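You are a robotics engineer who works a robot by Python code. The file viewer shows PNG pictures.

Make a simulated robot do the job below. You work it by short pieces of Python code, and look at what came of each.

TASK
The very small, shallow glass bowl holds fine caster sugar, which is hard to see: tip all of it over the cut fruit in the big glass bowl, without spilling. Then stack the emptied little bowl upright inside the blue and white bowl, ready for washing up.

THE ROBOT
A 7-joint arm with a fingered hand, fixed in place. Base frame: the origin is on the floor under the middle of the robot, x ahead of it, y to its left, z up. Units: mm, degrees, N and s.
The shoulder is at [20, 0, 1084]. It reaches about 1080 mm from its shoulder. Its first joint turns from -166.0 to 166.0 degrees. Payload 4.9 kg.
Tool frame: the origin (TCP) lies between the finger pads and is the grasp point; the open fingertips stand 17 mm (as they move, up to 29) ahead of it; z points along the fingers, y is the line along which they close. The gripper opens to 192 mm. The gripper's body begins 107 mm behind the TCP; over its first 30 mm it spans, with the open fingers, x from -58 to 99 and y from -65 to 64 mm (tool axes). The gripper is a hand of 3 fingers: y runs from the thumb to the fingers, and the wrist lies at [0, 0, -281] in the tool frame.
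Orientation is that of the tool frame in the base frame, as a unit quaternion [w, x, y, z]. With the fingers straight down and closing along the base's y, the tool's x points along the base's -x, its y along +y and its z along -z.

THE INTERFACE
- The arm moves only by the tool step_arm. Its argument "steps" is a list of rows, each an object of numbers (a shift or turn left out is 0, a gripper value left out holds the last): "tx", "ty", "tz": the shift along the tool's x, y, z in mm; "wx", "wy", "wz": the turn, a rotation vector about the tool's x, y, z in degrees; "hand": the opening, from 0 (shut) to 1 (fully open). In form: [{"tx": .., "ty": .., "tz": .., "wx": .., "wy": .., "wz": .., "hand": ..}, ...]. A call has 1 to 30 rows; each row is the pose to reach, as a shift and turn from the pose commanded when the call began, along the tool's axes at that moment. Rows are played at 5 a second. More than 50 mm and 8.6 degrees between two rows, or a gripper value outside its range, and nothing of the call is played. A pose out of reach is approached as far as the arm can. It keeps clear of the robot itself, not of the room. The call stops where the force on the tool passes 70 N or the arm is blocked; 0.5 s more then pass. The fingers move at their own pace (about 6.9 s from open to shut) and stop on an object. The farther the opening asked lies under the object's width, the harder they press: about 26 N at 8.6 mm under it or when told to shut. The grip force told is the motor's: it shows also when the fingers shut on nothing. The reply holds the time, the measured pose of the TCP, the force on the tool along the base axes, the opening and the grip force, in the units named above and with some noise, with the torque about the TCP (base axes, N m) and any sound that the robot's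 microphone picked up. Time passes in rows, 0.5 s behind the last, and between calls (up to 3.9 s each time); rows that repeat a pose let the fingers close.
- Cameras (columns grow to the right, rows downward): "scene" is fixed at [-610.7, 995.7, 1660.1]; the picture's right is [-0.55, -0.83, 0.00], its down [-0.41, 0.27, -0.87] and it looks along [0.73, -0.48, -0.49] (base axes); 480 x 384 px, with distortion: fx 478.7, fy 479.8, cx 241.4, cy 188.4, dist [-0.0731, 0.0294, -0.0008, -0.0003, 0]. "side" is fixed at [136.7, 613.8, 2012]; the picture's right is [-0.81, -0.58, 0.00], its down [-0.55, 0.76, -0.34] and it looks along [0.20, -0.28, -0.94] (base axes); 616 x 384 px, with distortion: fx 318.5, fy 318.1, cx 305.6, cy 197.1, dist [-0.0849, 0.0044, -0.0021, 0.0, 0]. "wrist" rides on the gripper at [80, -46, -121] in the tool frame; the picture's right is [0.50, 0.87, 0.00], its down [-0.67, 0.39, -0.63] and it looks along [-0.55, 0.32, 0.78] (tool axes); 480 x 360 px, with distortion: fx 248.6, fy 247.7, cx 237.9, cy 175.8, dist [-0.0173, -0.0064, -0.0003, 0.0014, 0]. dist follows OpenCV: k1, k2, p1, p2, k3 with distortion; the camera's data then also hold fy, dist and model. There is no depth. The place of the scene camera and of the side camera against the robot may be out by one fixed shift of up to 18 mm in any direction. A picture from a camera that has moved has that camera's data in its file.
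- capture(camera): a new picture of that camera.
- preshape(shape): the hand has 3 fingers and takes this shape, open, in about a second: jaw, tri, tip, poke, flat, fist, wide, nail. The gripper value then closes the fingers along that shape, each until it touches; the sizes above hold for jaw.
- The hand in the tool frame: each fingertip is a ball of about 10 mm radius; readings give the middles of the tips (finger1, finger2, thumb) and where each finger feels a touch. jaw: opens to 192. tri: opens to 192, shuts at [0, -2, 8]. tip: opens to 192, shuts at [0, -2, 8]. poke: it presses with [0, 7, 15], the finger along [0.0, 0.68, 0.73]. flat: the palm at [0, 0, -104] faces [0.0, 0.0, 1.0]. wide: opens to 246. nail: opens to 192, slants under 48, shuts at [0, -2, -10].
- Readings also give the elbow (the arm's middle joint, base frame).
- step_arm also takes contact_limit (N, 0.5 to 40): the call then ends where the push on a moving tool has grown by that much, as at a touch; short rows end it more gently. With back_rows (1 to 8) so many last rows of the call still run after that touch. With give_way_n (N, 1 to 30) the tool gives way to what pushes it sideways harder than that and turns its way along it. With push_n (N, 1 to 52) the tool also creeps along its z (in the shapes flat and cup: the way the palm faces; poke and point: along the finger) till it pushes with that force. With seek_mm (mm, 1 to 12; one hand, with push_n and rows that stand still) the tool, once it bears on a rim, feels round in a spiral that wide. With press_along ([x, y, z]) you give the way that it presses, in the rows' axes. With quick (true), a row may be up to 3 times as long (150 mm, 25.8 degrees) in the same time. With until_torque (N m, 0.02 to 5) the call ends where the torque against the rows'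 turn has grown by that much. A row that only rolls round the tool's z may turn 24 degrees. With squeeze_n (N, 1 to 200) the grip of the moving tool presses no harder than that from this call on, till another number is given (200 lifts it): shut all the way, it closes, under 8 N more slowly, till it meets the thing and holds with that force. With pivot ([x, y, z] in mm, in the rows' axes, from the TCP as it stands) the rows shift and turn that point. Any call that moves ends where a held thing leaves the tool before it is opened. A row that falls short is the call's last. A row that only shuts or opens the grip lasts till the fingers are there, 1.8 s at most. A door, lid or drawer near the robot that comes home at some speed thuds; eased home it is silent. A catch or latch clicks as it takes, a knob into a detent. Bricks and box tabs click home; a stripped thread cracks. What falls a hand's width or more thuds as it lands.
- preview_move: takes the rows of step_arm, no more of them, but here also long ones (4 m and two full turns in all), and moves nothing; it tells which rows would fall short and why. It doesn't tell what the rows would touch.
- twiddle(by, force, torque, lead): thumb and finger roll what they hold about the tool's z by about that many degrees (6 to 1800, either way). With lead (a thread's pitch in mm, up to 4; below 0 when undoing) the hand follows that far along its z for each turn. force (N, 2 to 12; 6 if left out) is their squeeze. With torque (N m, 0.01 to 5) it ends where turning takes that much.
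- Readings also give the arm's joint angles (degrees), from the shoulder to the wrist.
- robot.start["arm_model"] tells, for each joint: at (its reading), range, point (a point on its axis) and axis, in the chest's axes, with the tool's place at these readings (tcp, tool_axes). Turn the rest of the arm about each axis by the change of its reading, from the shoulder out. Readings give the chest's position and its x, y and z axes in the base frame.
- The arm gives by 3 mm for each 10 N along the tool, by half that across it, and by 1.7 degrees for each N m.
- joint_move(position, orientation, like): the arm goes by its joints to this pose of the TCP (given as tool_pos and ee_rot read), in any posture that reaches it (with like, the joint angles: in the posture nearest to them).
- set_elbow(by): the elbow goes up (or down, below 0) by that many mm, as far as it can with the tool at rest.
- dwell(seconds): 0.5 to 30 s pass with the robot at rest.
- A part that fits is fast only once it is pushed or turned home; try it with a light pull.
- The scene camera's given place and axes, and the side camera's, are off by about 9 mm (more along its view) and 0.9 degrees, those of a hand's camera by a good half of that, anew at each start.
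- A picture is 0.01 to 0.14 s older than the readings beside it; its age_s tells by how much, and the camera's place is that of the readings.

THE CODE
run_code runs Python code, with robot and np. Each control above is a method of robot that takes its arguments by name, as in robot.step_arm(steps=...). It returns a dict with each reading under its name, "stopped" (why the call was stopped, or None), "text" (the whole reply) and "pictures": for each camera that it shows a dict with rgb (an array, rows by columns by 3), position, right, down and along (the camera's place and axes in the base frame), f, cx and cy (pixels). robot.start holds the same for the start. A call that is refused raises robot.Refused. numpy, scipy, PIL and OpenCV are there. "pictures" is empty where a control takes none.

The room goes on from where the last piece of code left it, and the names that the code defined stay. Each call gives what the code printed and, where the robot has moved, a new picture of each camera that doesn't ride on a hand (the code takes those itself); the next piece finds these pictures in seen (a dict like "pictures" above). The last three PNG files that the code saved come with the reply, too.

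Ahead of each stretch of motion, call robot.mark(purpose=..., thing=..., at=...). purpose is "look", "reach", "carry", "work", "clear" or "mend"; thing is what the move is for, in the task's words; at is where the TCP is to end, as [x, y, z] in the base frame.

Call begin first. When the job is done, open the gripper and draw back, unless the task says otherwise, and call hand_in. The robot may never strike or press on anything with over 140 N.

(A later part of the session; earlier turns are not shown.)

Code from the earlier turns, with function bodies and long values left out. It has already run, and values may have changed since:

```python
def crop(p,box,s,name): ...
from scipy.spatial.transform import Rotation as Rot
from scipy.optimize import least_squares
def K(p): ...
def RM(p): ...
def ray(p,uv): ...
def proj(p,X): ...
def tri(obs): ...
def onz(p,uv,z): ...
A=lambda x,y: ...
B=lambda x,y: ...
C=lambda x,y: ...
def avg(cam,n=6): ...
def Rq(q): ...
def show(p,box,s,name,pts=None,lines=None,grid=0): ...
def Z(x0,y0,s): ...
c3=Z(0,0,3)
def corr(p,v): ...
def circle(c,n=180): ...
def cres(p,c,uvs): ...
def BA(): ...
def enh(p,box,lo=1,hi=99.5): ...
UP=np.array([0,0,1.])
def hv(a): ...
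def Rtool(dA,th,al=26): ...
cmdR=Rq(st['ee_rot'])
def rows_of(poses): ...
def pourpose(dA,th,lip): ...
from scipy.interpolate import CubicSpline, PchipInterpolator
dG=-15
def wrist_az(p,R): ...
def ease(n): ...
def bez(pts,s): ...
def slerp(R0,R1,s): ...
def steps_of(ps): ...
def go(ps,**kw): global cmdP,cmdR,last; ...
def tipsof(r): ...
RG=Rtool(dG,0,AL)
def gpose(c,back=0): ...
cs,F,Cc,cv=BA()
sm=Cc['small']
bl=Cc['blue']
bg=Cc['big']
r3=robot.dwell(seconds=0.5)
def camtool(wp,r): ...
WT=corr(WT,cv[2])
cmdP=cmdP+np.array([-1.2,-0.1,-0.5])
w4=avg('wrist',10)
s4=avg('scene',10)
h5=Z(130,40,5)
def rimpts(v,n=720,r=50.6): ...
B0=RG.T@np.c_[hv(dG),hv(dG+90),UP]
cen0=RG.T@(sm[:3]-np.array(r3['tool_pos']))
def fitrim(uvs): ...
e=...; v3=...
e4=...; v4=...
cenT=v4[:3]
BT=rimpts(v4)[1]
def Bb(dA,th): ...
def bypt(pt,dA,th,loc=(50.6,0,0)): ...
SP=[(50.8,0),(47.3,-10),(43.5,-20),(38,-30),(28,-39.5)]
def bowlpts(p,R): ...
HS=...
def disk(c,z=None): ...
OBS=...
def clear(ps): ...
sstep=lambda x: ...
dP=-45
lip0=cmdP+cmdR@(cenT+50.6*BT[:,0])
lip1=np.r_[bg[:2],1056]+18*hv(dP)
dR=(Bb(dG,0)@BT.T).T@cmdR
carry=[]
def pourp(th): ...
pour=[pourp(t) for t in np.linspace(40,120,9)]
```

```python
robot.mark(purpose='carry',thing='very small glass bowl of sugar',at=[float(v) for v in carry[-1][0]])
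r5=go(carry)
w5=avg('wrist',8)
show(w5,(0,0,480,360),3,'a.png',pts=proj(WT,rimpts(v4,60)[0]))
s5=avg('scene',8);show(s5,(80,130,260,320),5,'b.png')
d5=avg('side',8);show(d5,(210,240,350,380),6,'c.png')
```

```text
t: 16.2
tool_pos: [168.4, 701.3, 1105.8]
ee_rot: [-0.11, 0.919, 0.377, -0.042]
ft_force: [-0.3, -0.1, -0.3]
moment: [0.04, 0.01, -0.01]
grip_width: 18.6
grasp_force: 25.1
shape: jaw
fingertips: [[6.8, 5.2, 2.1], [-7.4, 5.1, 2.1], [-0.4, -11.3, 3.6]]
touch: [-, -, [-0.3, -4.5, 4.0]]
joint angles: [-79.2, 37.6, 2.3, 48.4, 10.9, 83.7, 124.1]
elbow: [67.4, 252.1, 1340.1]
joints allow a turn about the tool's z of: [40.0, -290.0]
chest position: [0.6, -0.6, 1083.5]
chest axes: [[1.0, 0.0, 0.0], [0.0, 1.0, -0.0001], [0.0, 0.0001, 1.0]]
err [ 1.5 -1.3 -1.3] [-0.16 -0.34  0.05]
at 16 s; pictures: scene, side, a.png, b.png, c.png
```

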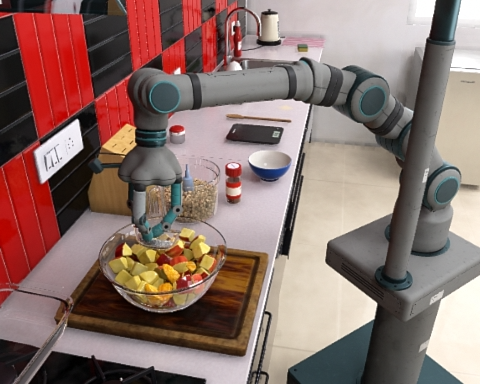

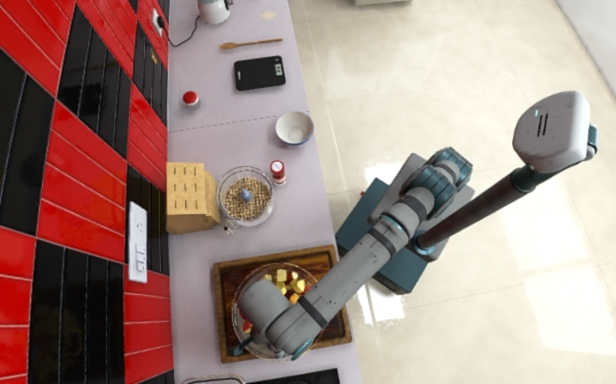

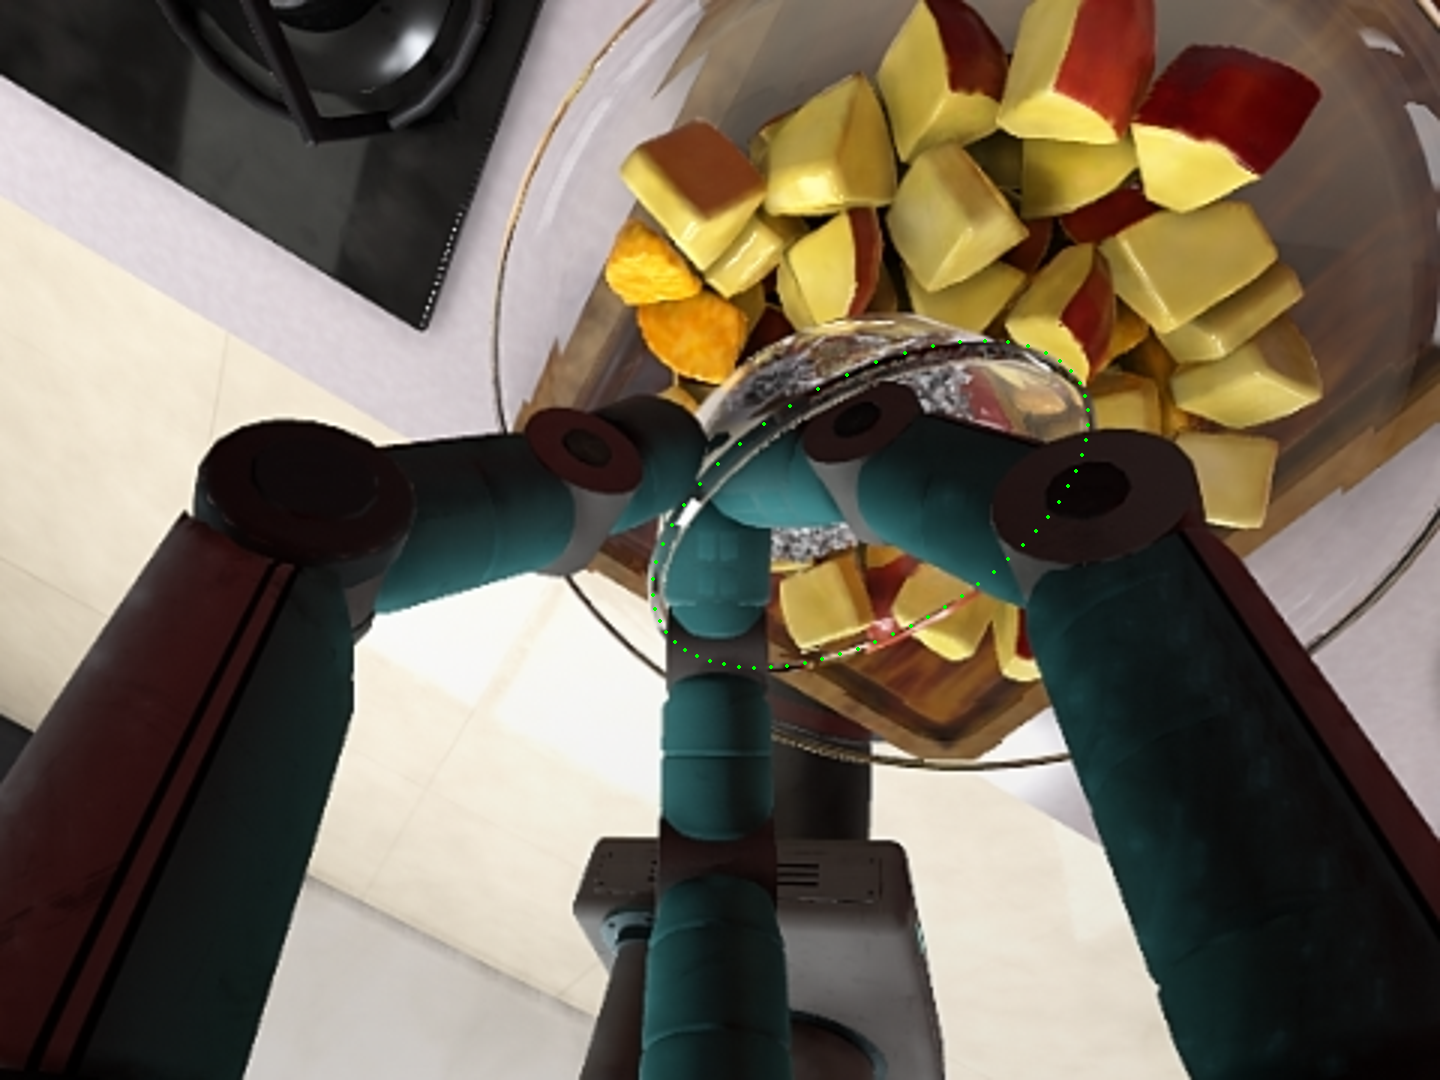

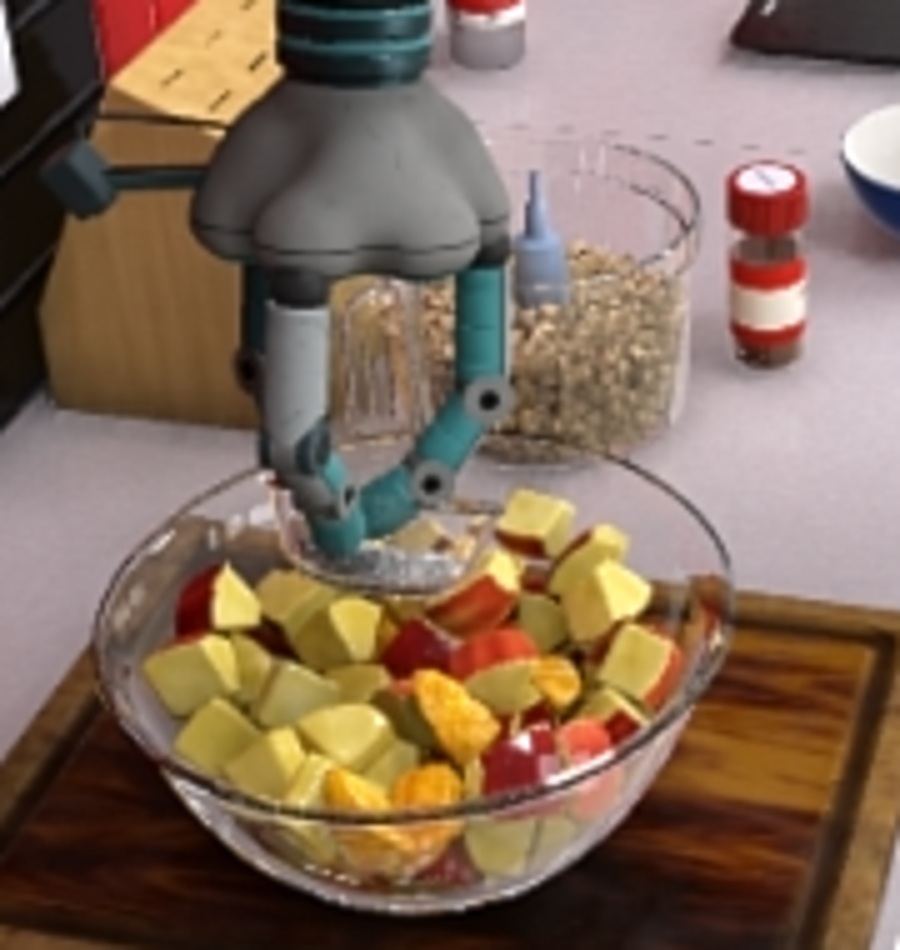

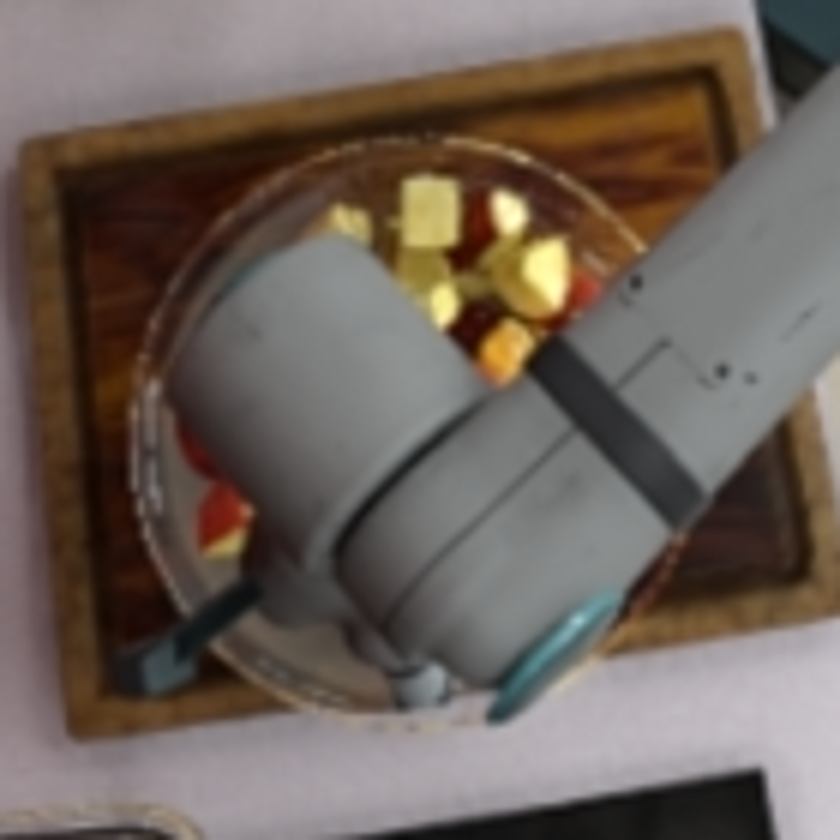

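```python
ths=PchipInterpolator([0,1,5,20,25,26],[35,38,58,102,114,115])(np.arange(1,27))
ps=[pourp(t) for t in ths]
print(steps_of(ps),clear(ps))
robot.mark(purpose='work',thing='tip the caster sugar over the cut fruit in the big glass bowl',at=[float(v) for v in ps[-1][0]])
r6=go(ps)
w6=avg('wrist',8)
show(w6,(0,0,480,360),3,'a.png')
s6=avg('scene',8);show(s6,(80,130,280,320),5,'b.png')
d6=avg('side',8);show(d6,(210,240,350,380),6,'c.png')
```

```text
(np.float64(5.160071962038065), np.float64(5.5156035170976185)) {'bigrim': (40, 84), 'fruit': (53, 26), 'proc': (47, 298), 'spice': (126, 439), 'knife': (139, 335), 'blue': (289, 596)}
t: 21.9
tool_pos: [231.3, 637.9, 1124.7]
ee_rot: [0.674, -0.636, -0.254, 0.277]
ft_force: [0.7, -0.2, -0.2]
moment: [0.0, -0.02, -0.03]
grip_width: 18.7
grasp_force: 26.1
shape: jaw
fingertips: [[6.8, 5.2, 2.1], [-7.4, 5.1, 2.1], [-0.4, -11.3, 3.6]]
touch: [-, -, [-0.9, -5.6, 4.1]]
joint angles: [-46.6, 27.2, 20.3, 71.8, 94.4, 89.6, 61.2]
elbow: [186.2, 176.8, 1337.9]
joints allow a turn about the tool's z of: [110.0, -240.0]
chest position: [0.7, -0.6, 1083.5]
chest axes: [[1.0, 0.0, 0.0], [0.0, 1.0, -0.0001], [0.0, 0.0001, 1.0]]
err [ 0.5 -0.8 -0.7] [-0.11  0.13  0.23]
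at 23 s; pictures: scene, side, a.png, b.png, c.png
```

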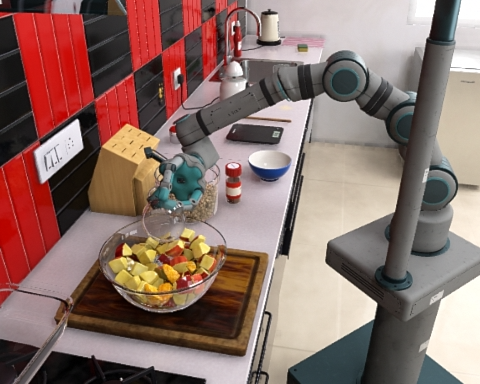

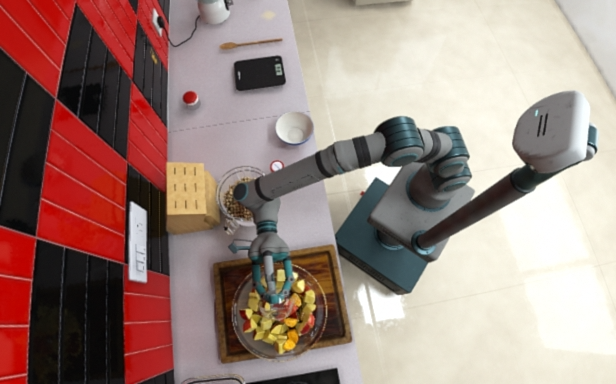

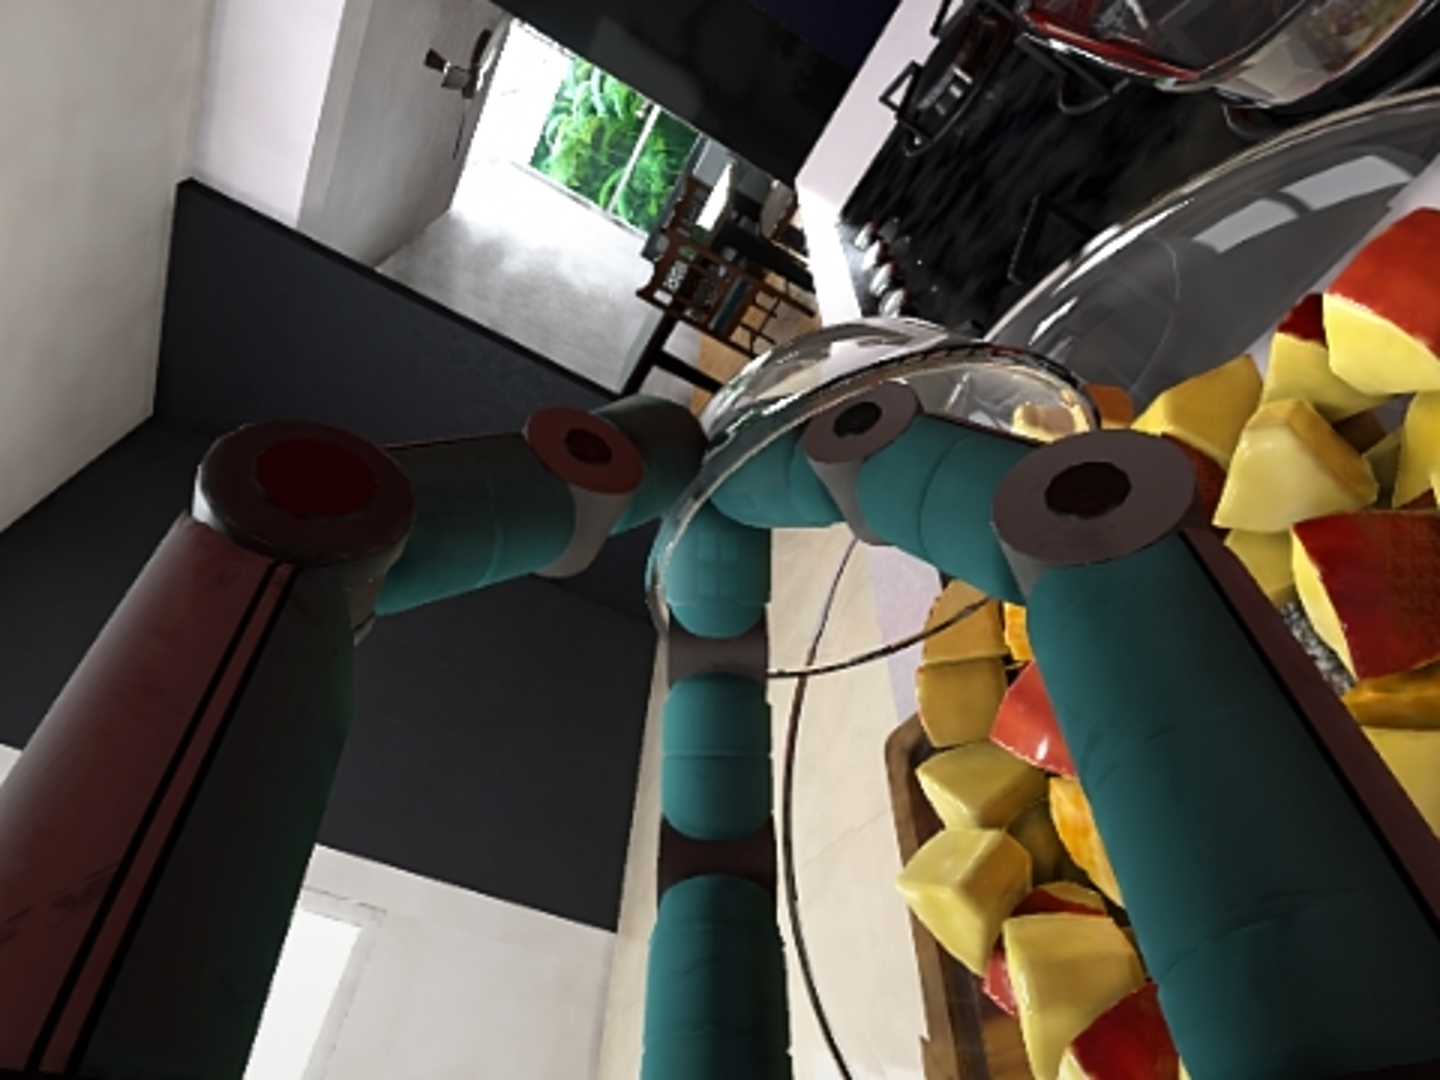

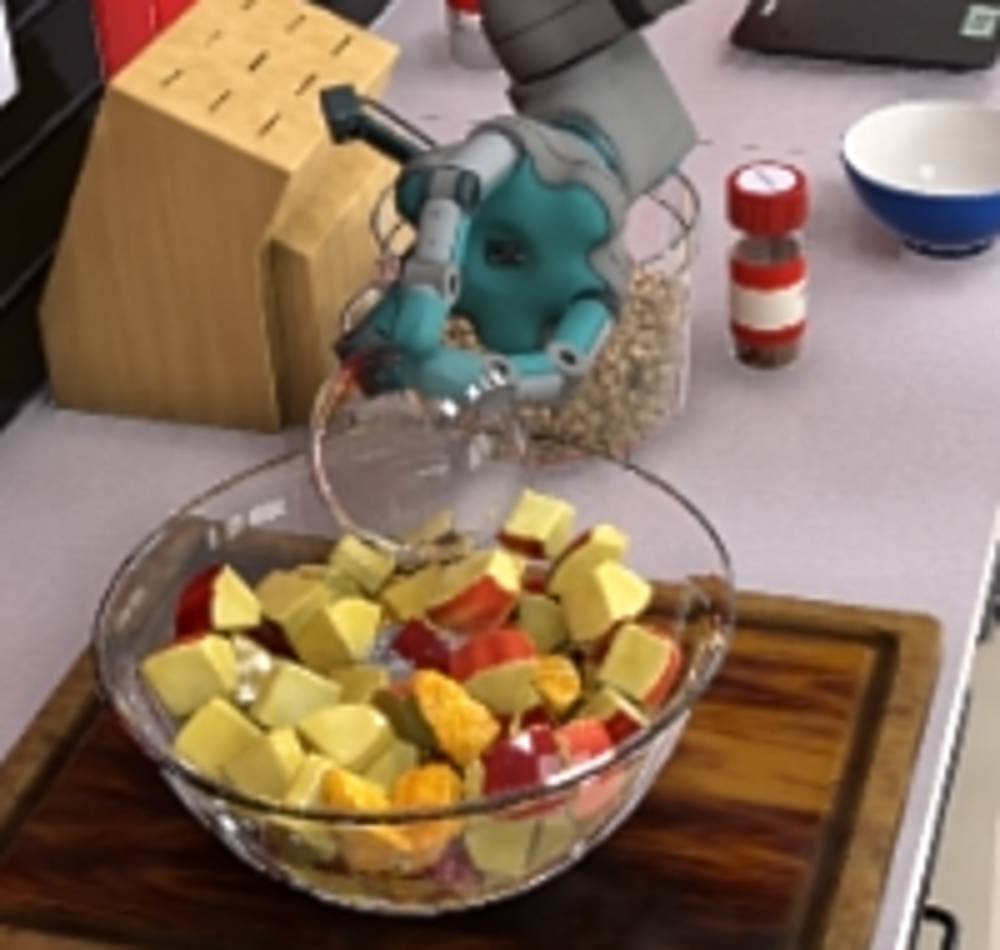

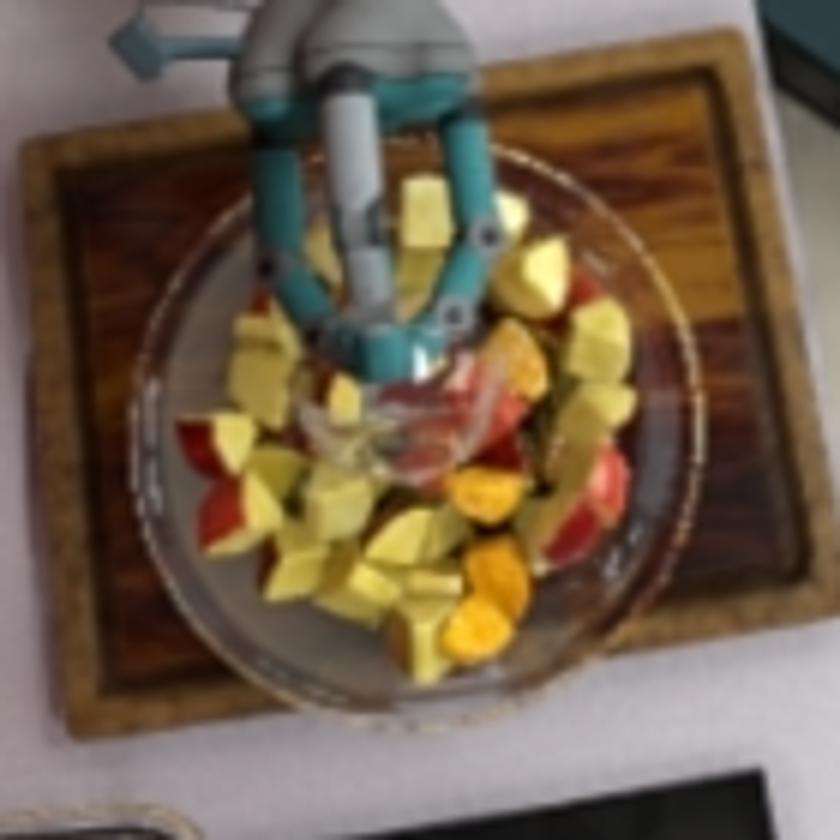

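```python
s6=avg('scene',20);show(s6,(135,195,195,275),13,'a.png')
show(w6,(200,90,390,240),7,'b.png')
for nm,uv in [('dist',c3(588,445)),('mid',c3(315,482))]:
    d=ray(WT,uv)[0]
    for hw in [10,12]: print(nm,hw,(WT['position']+d*(hw-WT['position'][0])/d[0]).round(1))
BI=np.array([(0,878.5),(33,879),(45,888),(55,898),(61.5,908),(66,918),(69,928),(71.3,936.5),(73.3,938),(75.3,936.5)])
def dense(Pp,n=12): return np.vstack([np.linspace(a,b,n) for a,b in zip(Pp[:-1],Pp[1:])])
BD=dense(BI,20)
def sdist(Q):
    Q=np.c_[np.abs(Q[:,0]),Q[:,1]]
    d=np.linalg.norm(Q[:,None]-BD[None],axis=2).min(1)
    ins=(Q[:,0]<75.3)&(Q[:,1]<np.interp(Q[:,0],BI[:,0],BI[:,1]))
    return np.where(ins,-d,d)
S2=dense(np.array(SP+[(-r,z) for r,z in SP[::-1]]),6)
TH=dense(np.array([[0,-13.5,3.6,9.5],[0,-29,-20,12],[0,-53,-52,13]]),14)
def place2d(q,z,th):
    p,R=bypt([q,0,z],0,th,(28,0,-39.5))
    b=p+(cenT+np.c_[S2[:,0],0*S2[:,0],S2[:,1]]@BT.T)@R.T
    t=p+TH[:,:3]@R.T
    return sdist(b[:,[0,2]]).min(),(sdist(t[:,[0,2]])-TH[:,3]).min(),p,b,t
for th in [0,10,15,18,21,24,28]:
    done=False
    for z in np.arange(879,915,1.):
        ok=[(q,*np.round(place2d(q,z,th)[:2],1)) for q in np.arange(5,55,1.)]
        ok=[o for o in ok if o[1]>=0 and o[2]>=1.5]
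        if ok: print(th,z,[tuple(map(float,o)) for o in (ok[0],ok[-1])],place2d(ok[-1][0],z,th)[2].round(1));break
```

```text
dist 10 [ 10.  -28.3 -16.2]
dist 12 [ 12.  -28.8 -19.2]
mid 10 [ 10.  -57.2 -45. ]
mid 12 [ 12.  -56.8 -47. ]
0 899.0 [(49.0, 0.2, 1.8), (49.0, 0.2, 1.8)] [-21.6   0.5 935.7]
10 883.0 [(35.0, 0.8, 1.7), (36.0, 0.1, 2.3)] [-27.2   0.5 931.4]
15 879.0 [(25.0, 0.7, 1.7), (29.0, 0.4, 4.6)] [-29.7   0.5 932.7]
18 879.0 [(18.0, 0.7, 2.1), (28.0, 0.2, 9.6)] [-27.8   0.5 935.7]
21 879.0 [(11.0, 0.7, 2.0), (25.0, 0.7, 12.9)] [-27.8   0.5 938.5]
24 879.0 [(5.0, 0.5, 2.1), (23.0, 0.3, 16.7)] [-26.6   0.5 941.2]
28 879.0 [(5.0, 0.5, 8.4), (19.0, 0.2, 20.3)] [-26.1   0.5 944.5]
at 28 s; pictures: a.png, b.png
```

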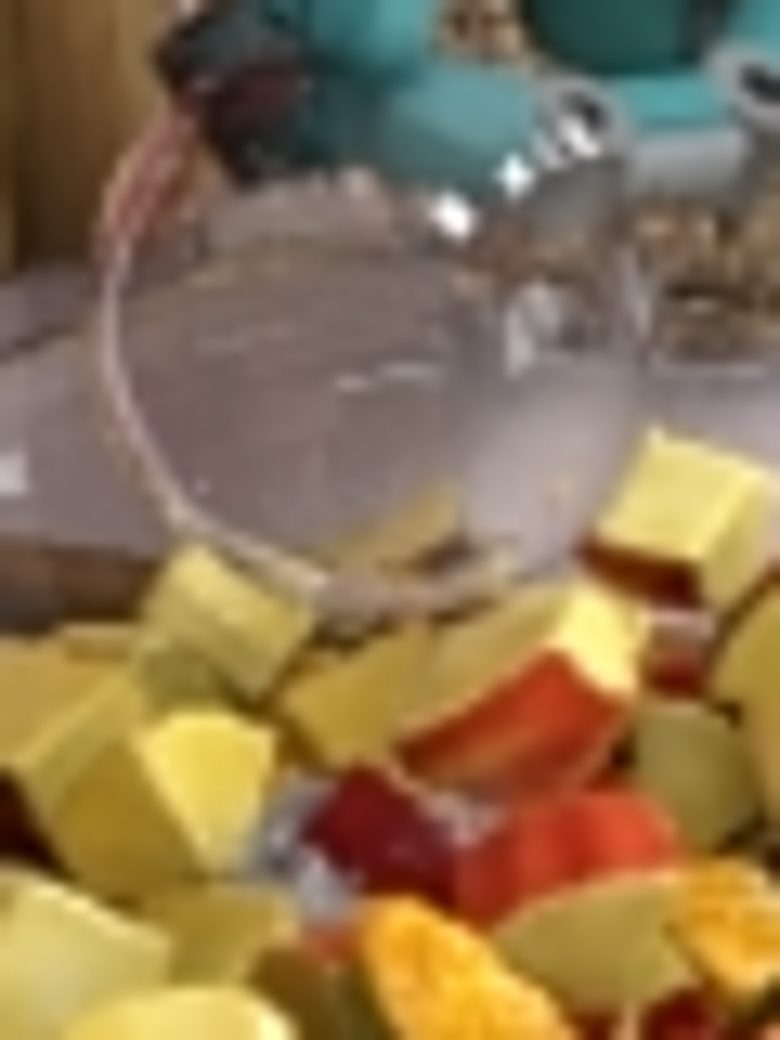

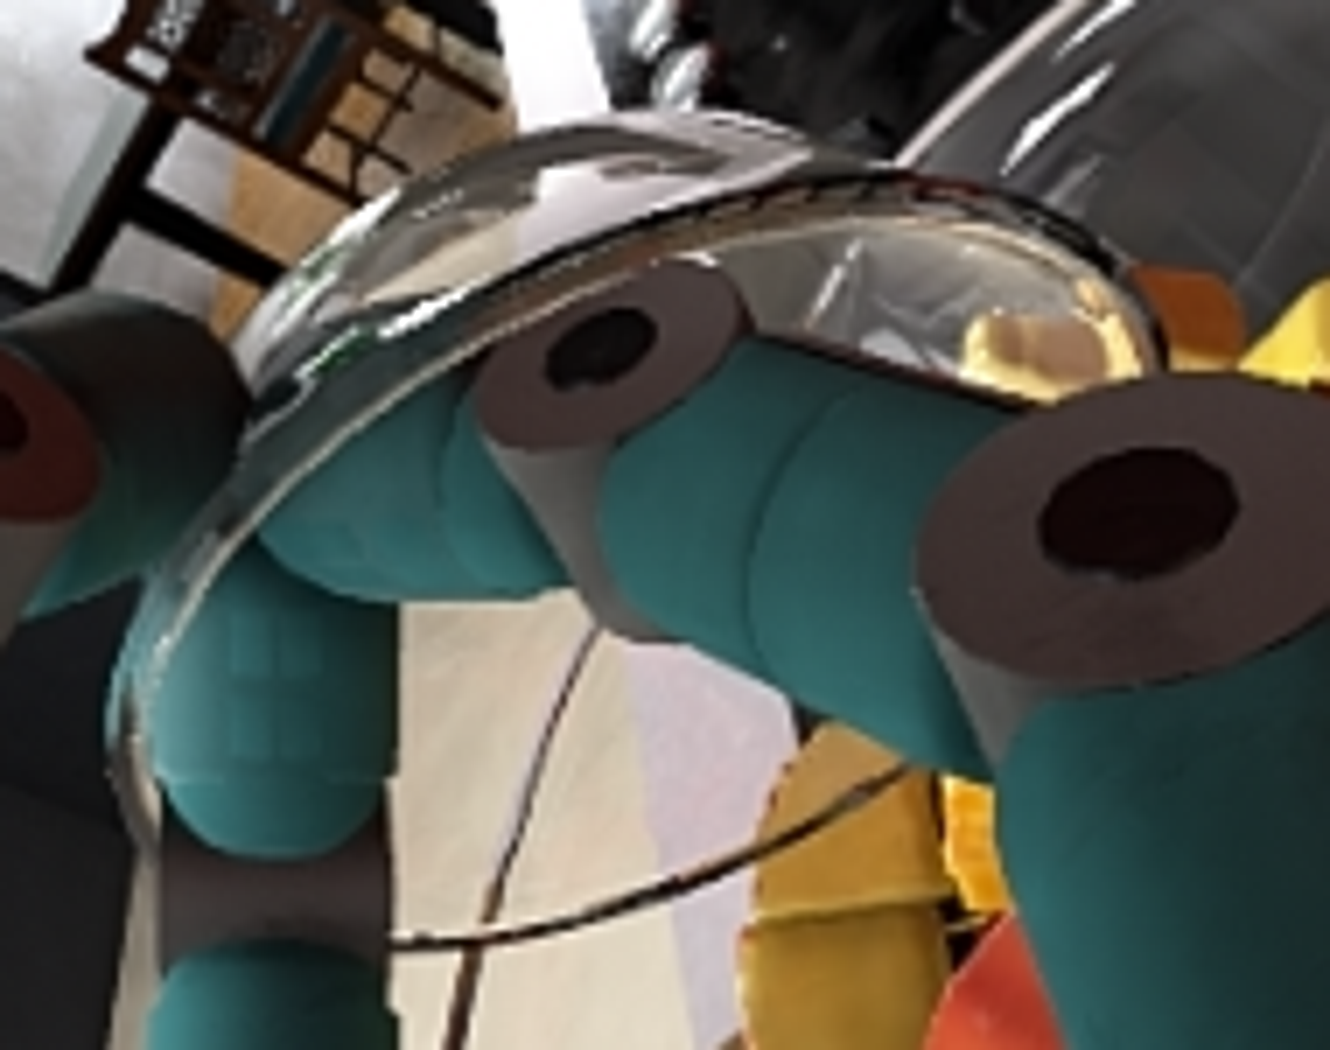

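```python
dB=-45;THB=17
BE=(28,0,-39.5)
be0=cmdP+cmdR@(cenT+BT@np.array(BE))
pE,RE=bypt(np.r_[bl[:2],903]+25*hv(dB),dB,THB,BE)
cE=pE+RE@cenT;cS=cmdP+cmdR@cenT
n=30;t=np.arange(1,n+1)/n
ps=[]
for ti in t:
    th=115+(THB-115)*sstep(ti/0.65)
    c=bez([cS,cS+[0,-10,35],[420,340,1125],np.r_[cE[:2],1130],np.r_[cE[:2],1040],cE],0.6*sstep(ti)+0.4*(1-(1-ti)**1.5))
    ps.append(bypt(c,dB,th,(0,0,0)))
print(steps_of(ps),clear(ps))
print([(round(float(np.degrees(np.arccos((R@BT[:,2])[2])))),round(float(np.linalg.norm((p+R@(cenT+50.6*BT[:,0]))[:2]-bg[:2]))),wrist_az(p,R)[0]) for p,R in ps])
pv=robot.preview_move(steps=rows_of(ps))['text'];print(pv)
cl=clear(ps);stp=steps_of(ps)
if pv.startswith('every') and stp[0]<50 and stp[1]<8.6 and min(min(v) for k,v in cl.items() if k!='blue')>20 and min(cl['blue'])>8:
    robot.mark(purpose='carry',thing='emptied little bowl, into the blue and white bowl',at=[float(v) for v in pE-[0,0,24]])
    r7=go(ps)
    w7=avg('wrist',3);W7=corr(w7,cv[2])
    show(w7,(130,40,400,260),5,'a.png',pts=np.vstack([proj(WT,rimpts(v4,60)[0]),proj(W7,circle(bl,90))]))
    s7=avg('scene',3);show(s7,(230,120,310,195),12,'b.png')
```

```text
(np.float64(46.98768384334016), np.float64(7.526896947015291)) {'bigrim': (45, 47), 'fruit': (59, 38), 'proc': (55, 75), 'spice': (82, 62), 'knife': (142, 208), 'blue': (23, 15)}
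[(114, 4, 47), (112, 6, 46), (109, 20, 46), (104, 42, 44), (99, 71, 43), (93, 107, 41), (86, 150, 39), (79, 199, 37), (72, 251, 35), (64, 307, 33), (57, 363, 31), (49, 419, 29), (42, 472, 27), (36, 522, 26), (30, 567, 24), (25, 606, 23), (21, 639, 21), (19, 667, 20), (17, 688, 18), (17, 704, 17), (17, 716, 16), (17, 724, 15), (17, 729, 14), (17, 732, 14), (17, 734, 14), (17, 734, 14), (17, 735, 14), (17, 735, 14), (17, 735, 14), (17, 735, 14)]
every row is in reach
fingertips at the last pose, as now bent (base frame): [[561.0, 113.0, 957.0], [552.0, 103.0, 957.0], [545.0, 120.0, 953.0]]
t: 36.5
tool_pos: [552.2, 110.9, 958.0]
ee_rot: [0.032, 0.925, 0.378, 0.022]
ft_force: [0.7, -0.1, 0.4]
moment: [0.03, 0.04, -0.01]
grip_width: 18.7
grasp_force: 26.2
shape: jaw
fingertips: [[6.8, 5.2, 2.1], [-7.4, 5.1, 2.1], [-0.4, -11.3, 3.6]]
touch: [-, -, [-0.5, -5.0, 4.5]]
joint angles: [-20.9, 7.3, 18.0, 94.5, -4.3, 57.6, 68.7]
elbow: [147.4, 49.0, 1409.8]
joints allow a turn about the tool's z of: [100.0, -240.0]
chest position: [0.7, -0.6, 1083.5]
chest axes: [[1.0, 0.0, -0.0001], [0.0, 1.0, -0.0001], [0.0001, 0.0001, 1.0]]
err [-0.6 -1.1 -0.7] [-0.03  0.15  0.29]
at 36 s; pictures: scene, side, a.png, b.png
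```

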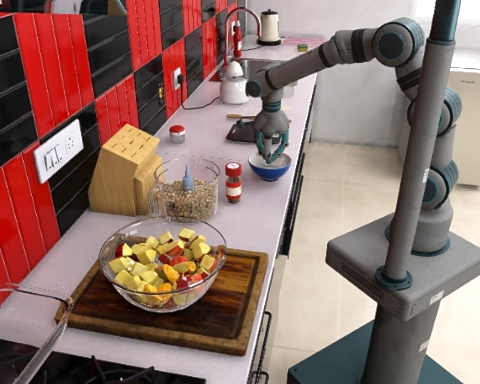

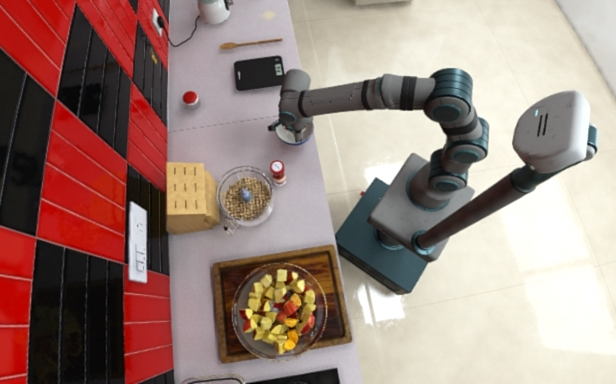

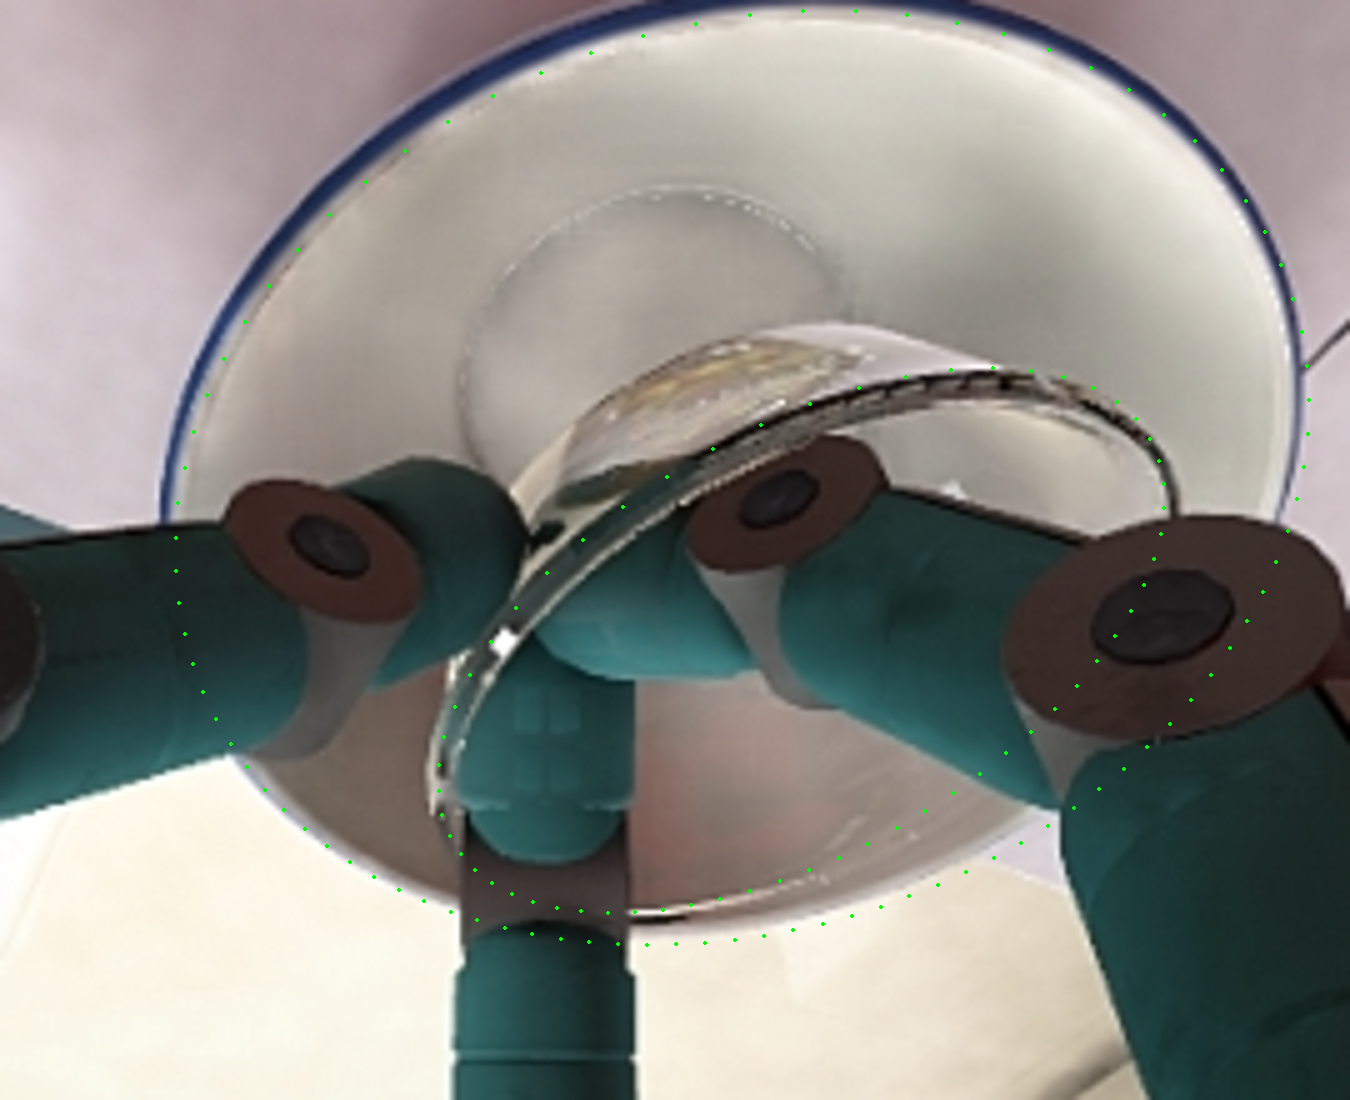

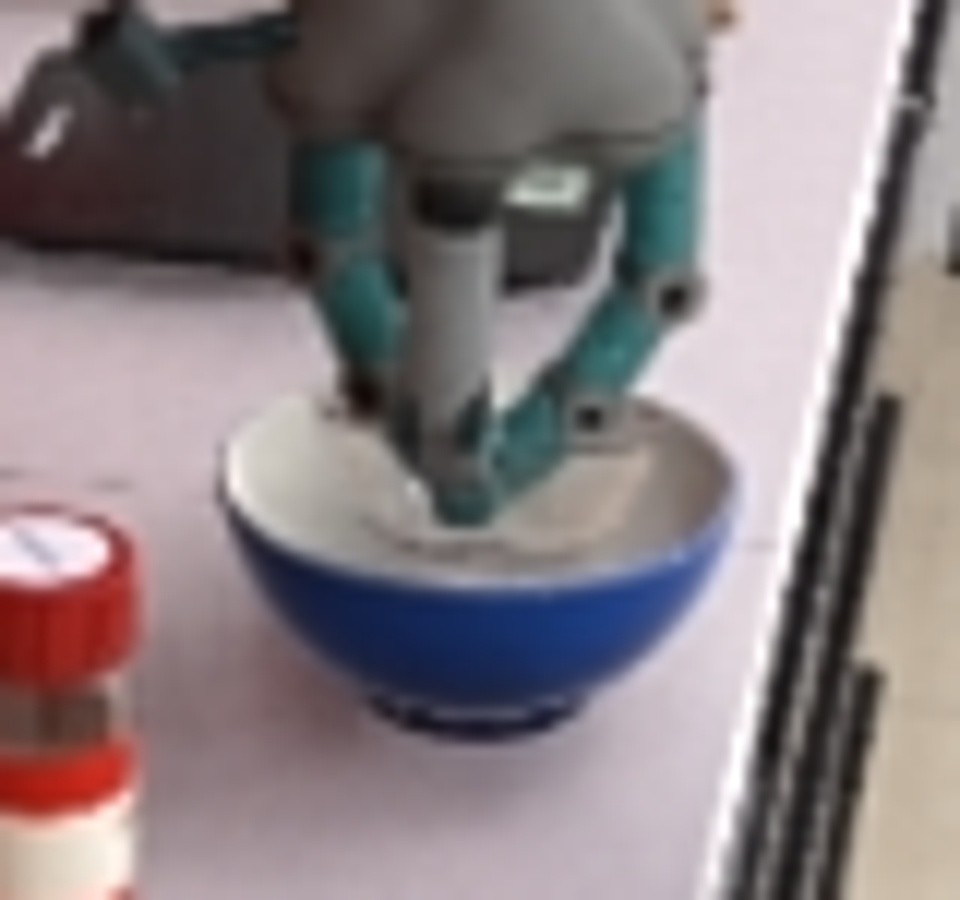

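```python
robot.mark(purpose='carry',thing='emptied little bowl, into the blue and white bowl',at=[float(v) for v in pE-[0,0,24]])
r8=go([(pE+np.array([0,0.8,-z]),RE) for z in [5,10,15,18,20.5,22.5,24,25.5,27,28.5,30,31.5]],contact_limit=2.5)
w8=avg('wrist',3);W8=corr(w8,cv[2])
show(w8,(130,40,410,270),5,'a.png',pts=np.vstack([proj(WT,rimpts(v4,60)[0]),proj(W8,circle(bl,90))]))
s8=avg('scene',3);show(s8,(230,120,310,195),12,'b.png')
print(bowlpts(cmdP,cmdR)[:,2].min())
```

```text
t: 39.6
tool_pos: [551.3, 112.5, 928.6]
ee_rot: [0.032, 0.925, 0.378, 0.022]
ft_force: [-0.2, 0.5, -0.2]
moment: [0.03, 0.0, 0.0]
grip_width: 18.3
grasp_force: 26.1
shape: jaw
fingertips: [[6.8, 5.2, 2.1], [-7.4, 5.1, 2.1], [-0.4, -11.3, 3.6]]
touch: [-, -, [0.3, -4.9, 3.8]]
joint angles: [-21.1, 8.7, 19.6, 95.1, -4.5, 54.2, 69.1]
elbow: [159.3, 52.6, 1401.2]
joints allow a turn about the tool's z of: [100.0, -240.0]
chest position: [0.7, -0.6, 1083.5]
chest axes: [[1.0, 0.0, -0.0001], [0.0, 1.0, -0.0001], [0.0001, 0.0001, 1.0]]
stopped in row 12: the force on the tool changed by as much as was asked; the commanded pose now lies on the row's line, as far along as the tool got
STOPPED stopped in row 12: the force on the tool changed by as much as was asked; the commanded pose now lies on the row's line, as far along as the tool got
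872.9134944498237
at 40 s; pictures: scene, side, a.png, b.png
```

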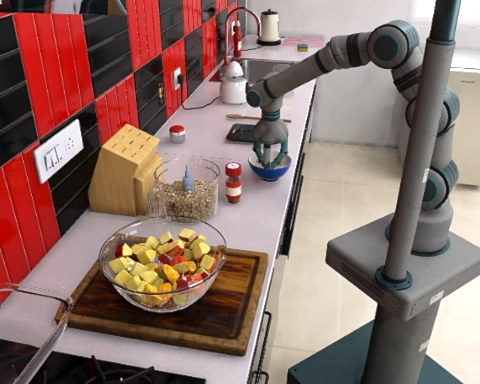

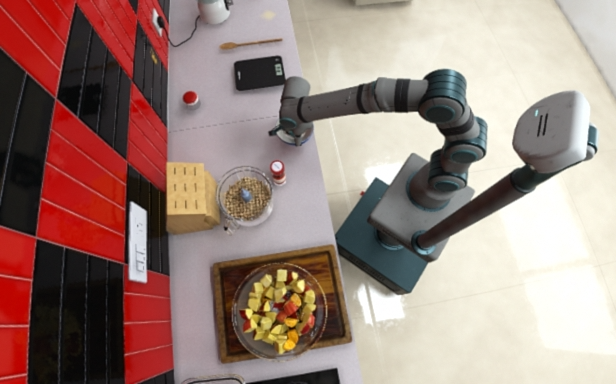

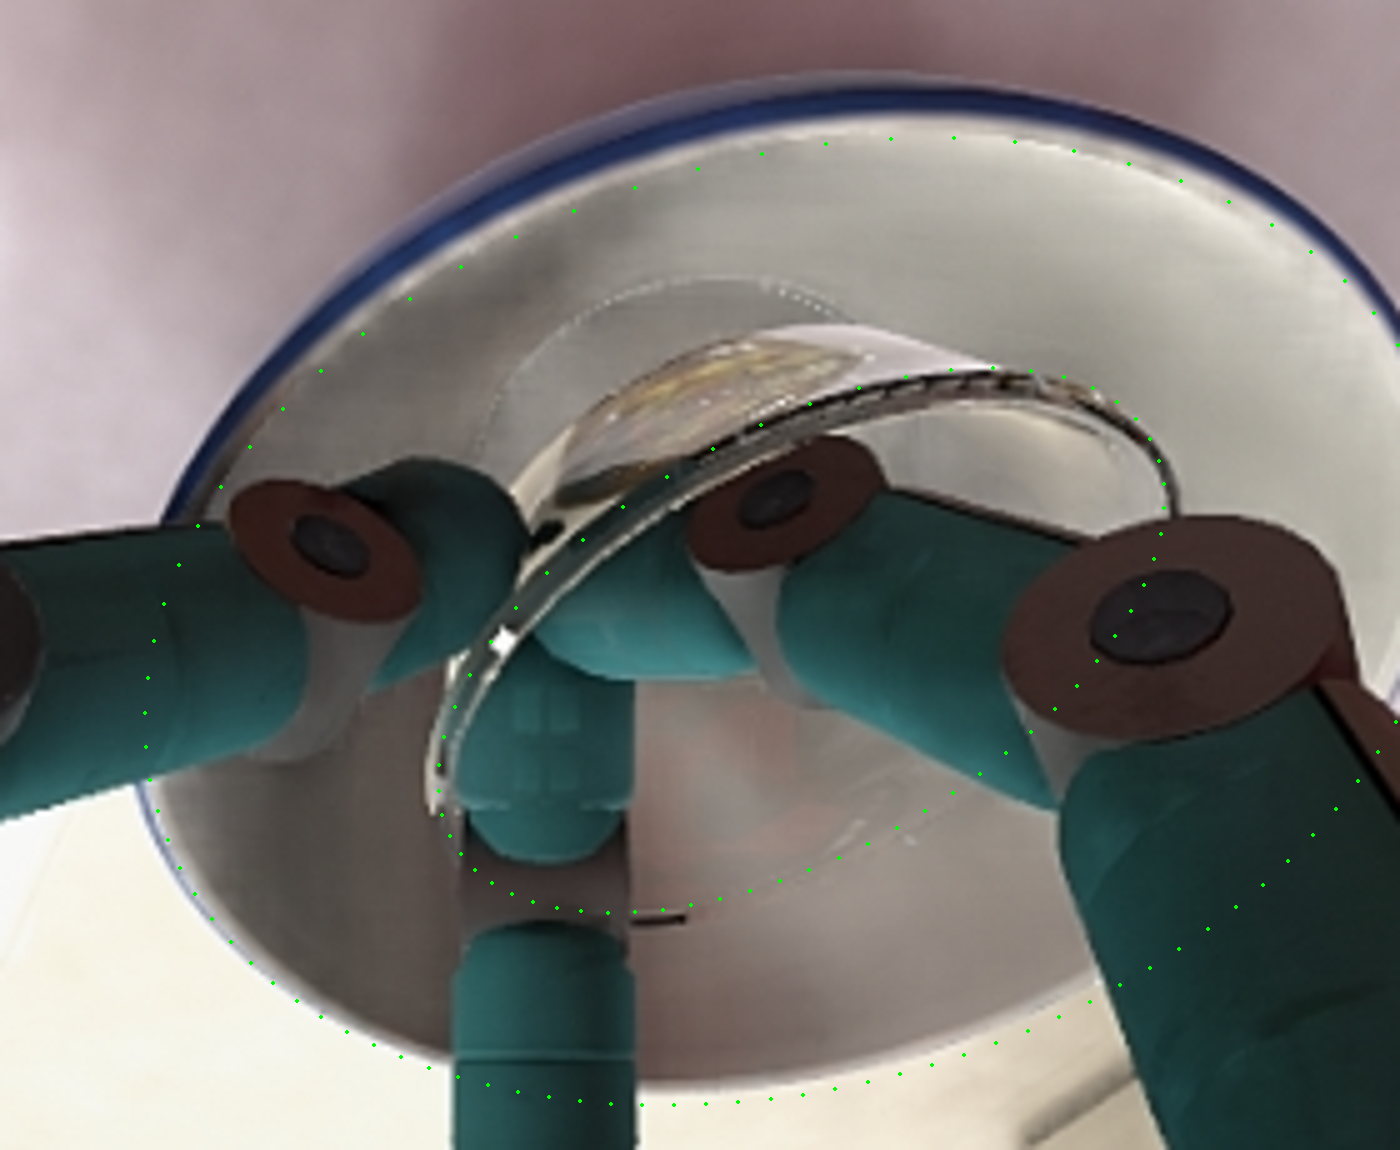

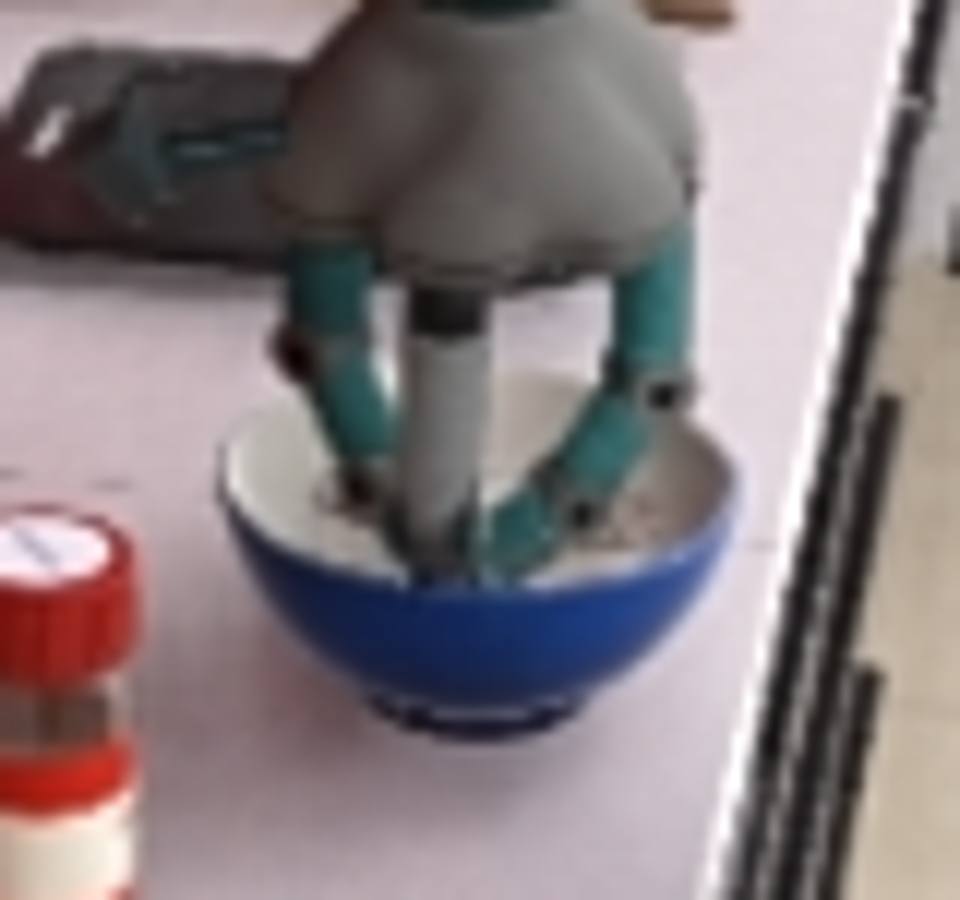

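```python
cmdR=RE;p0=cmdP.copy()
rel=[(0.5,0.5,0),(1.5,1.5,1),(3,3.5,2),(4.5,5.5,3.5),(5.5,7.5,5),(6,9.5,6),(6,12,6),(5,15,6)]
ps=[(p0+q*hv(dB)+z*UP,Bb(dB,THB+t)@BT.T,0.19) for q,z,t in rel]
robot.mark(purpose='clear',thing='emptied little bowl in the blue and white bowl',at=[float(v) for v in ps[-1][0]])
r9=go(ps)
w9=avg('wrist',3);W9=corr(w9,cv[2])
show(w9,(110,30,420,270),4,'a.png',pts=proj(W9,circle([bl[0],bl[1],914,50.6],40)))
s9=avg('scene',3);show(s9,(230,120,310,195),12,'b.png')
```

```text
t: 42.1
tool_pos: [556.0, 108.4, 943.1]
ee_rot: [-0.015, 0.925, 0.381, 0.001]
ft_force: [0.0, -0.7, 0.5]
moment: [0.01, -0.02, -0.01]
grip_width: 37.3
grasp_force: 0.2
shape: jaw
fingertips: [[24.7, 13.7, 6.7], [-23.4, 12.6, 7.3], [-0.5, -28.7, 7.7]]
joint angles: [-17.6, 11.7, 17.6, 90.3, 2.1, 60.5, 61.9]
elbow: [172.6, 48.4, 1402.2]
joints allow a turn about the tool's z of: [110.0, -230.0]
chest position: [0.7, -0.7, 1083.5]
chest axes: [[1.0, 0.0, -0.0001], [0.0, 1.0, 0.0], [0.0001, 0.0, 1.0]]
err [ 1.2 -0.6 -0.5] [-0.13  0.01 -0.07]
at 42 s; pictures: scene, side, a.png, b.png
```

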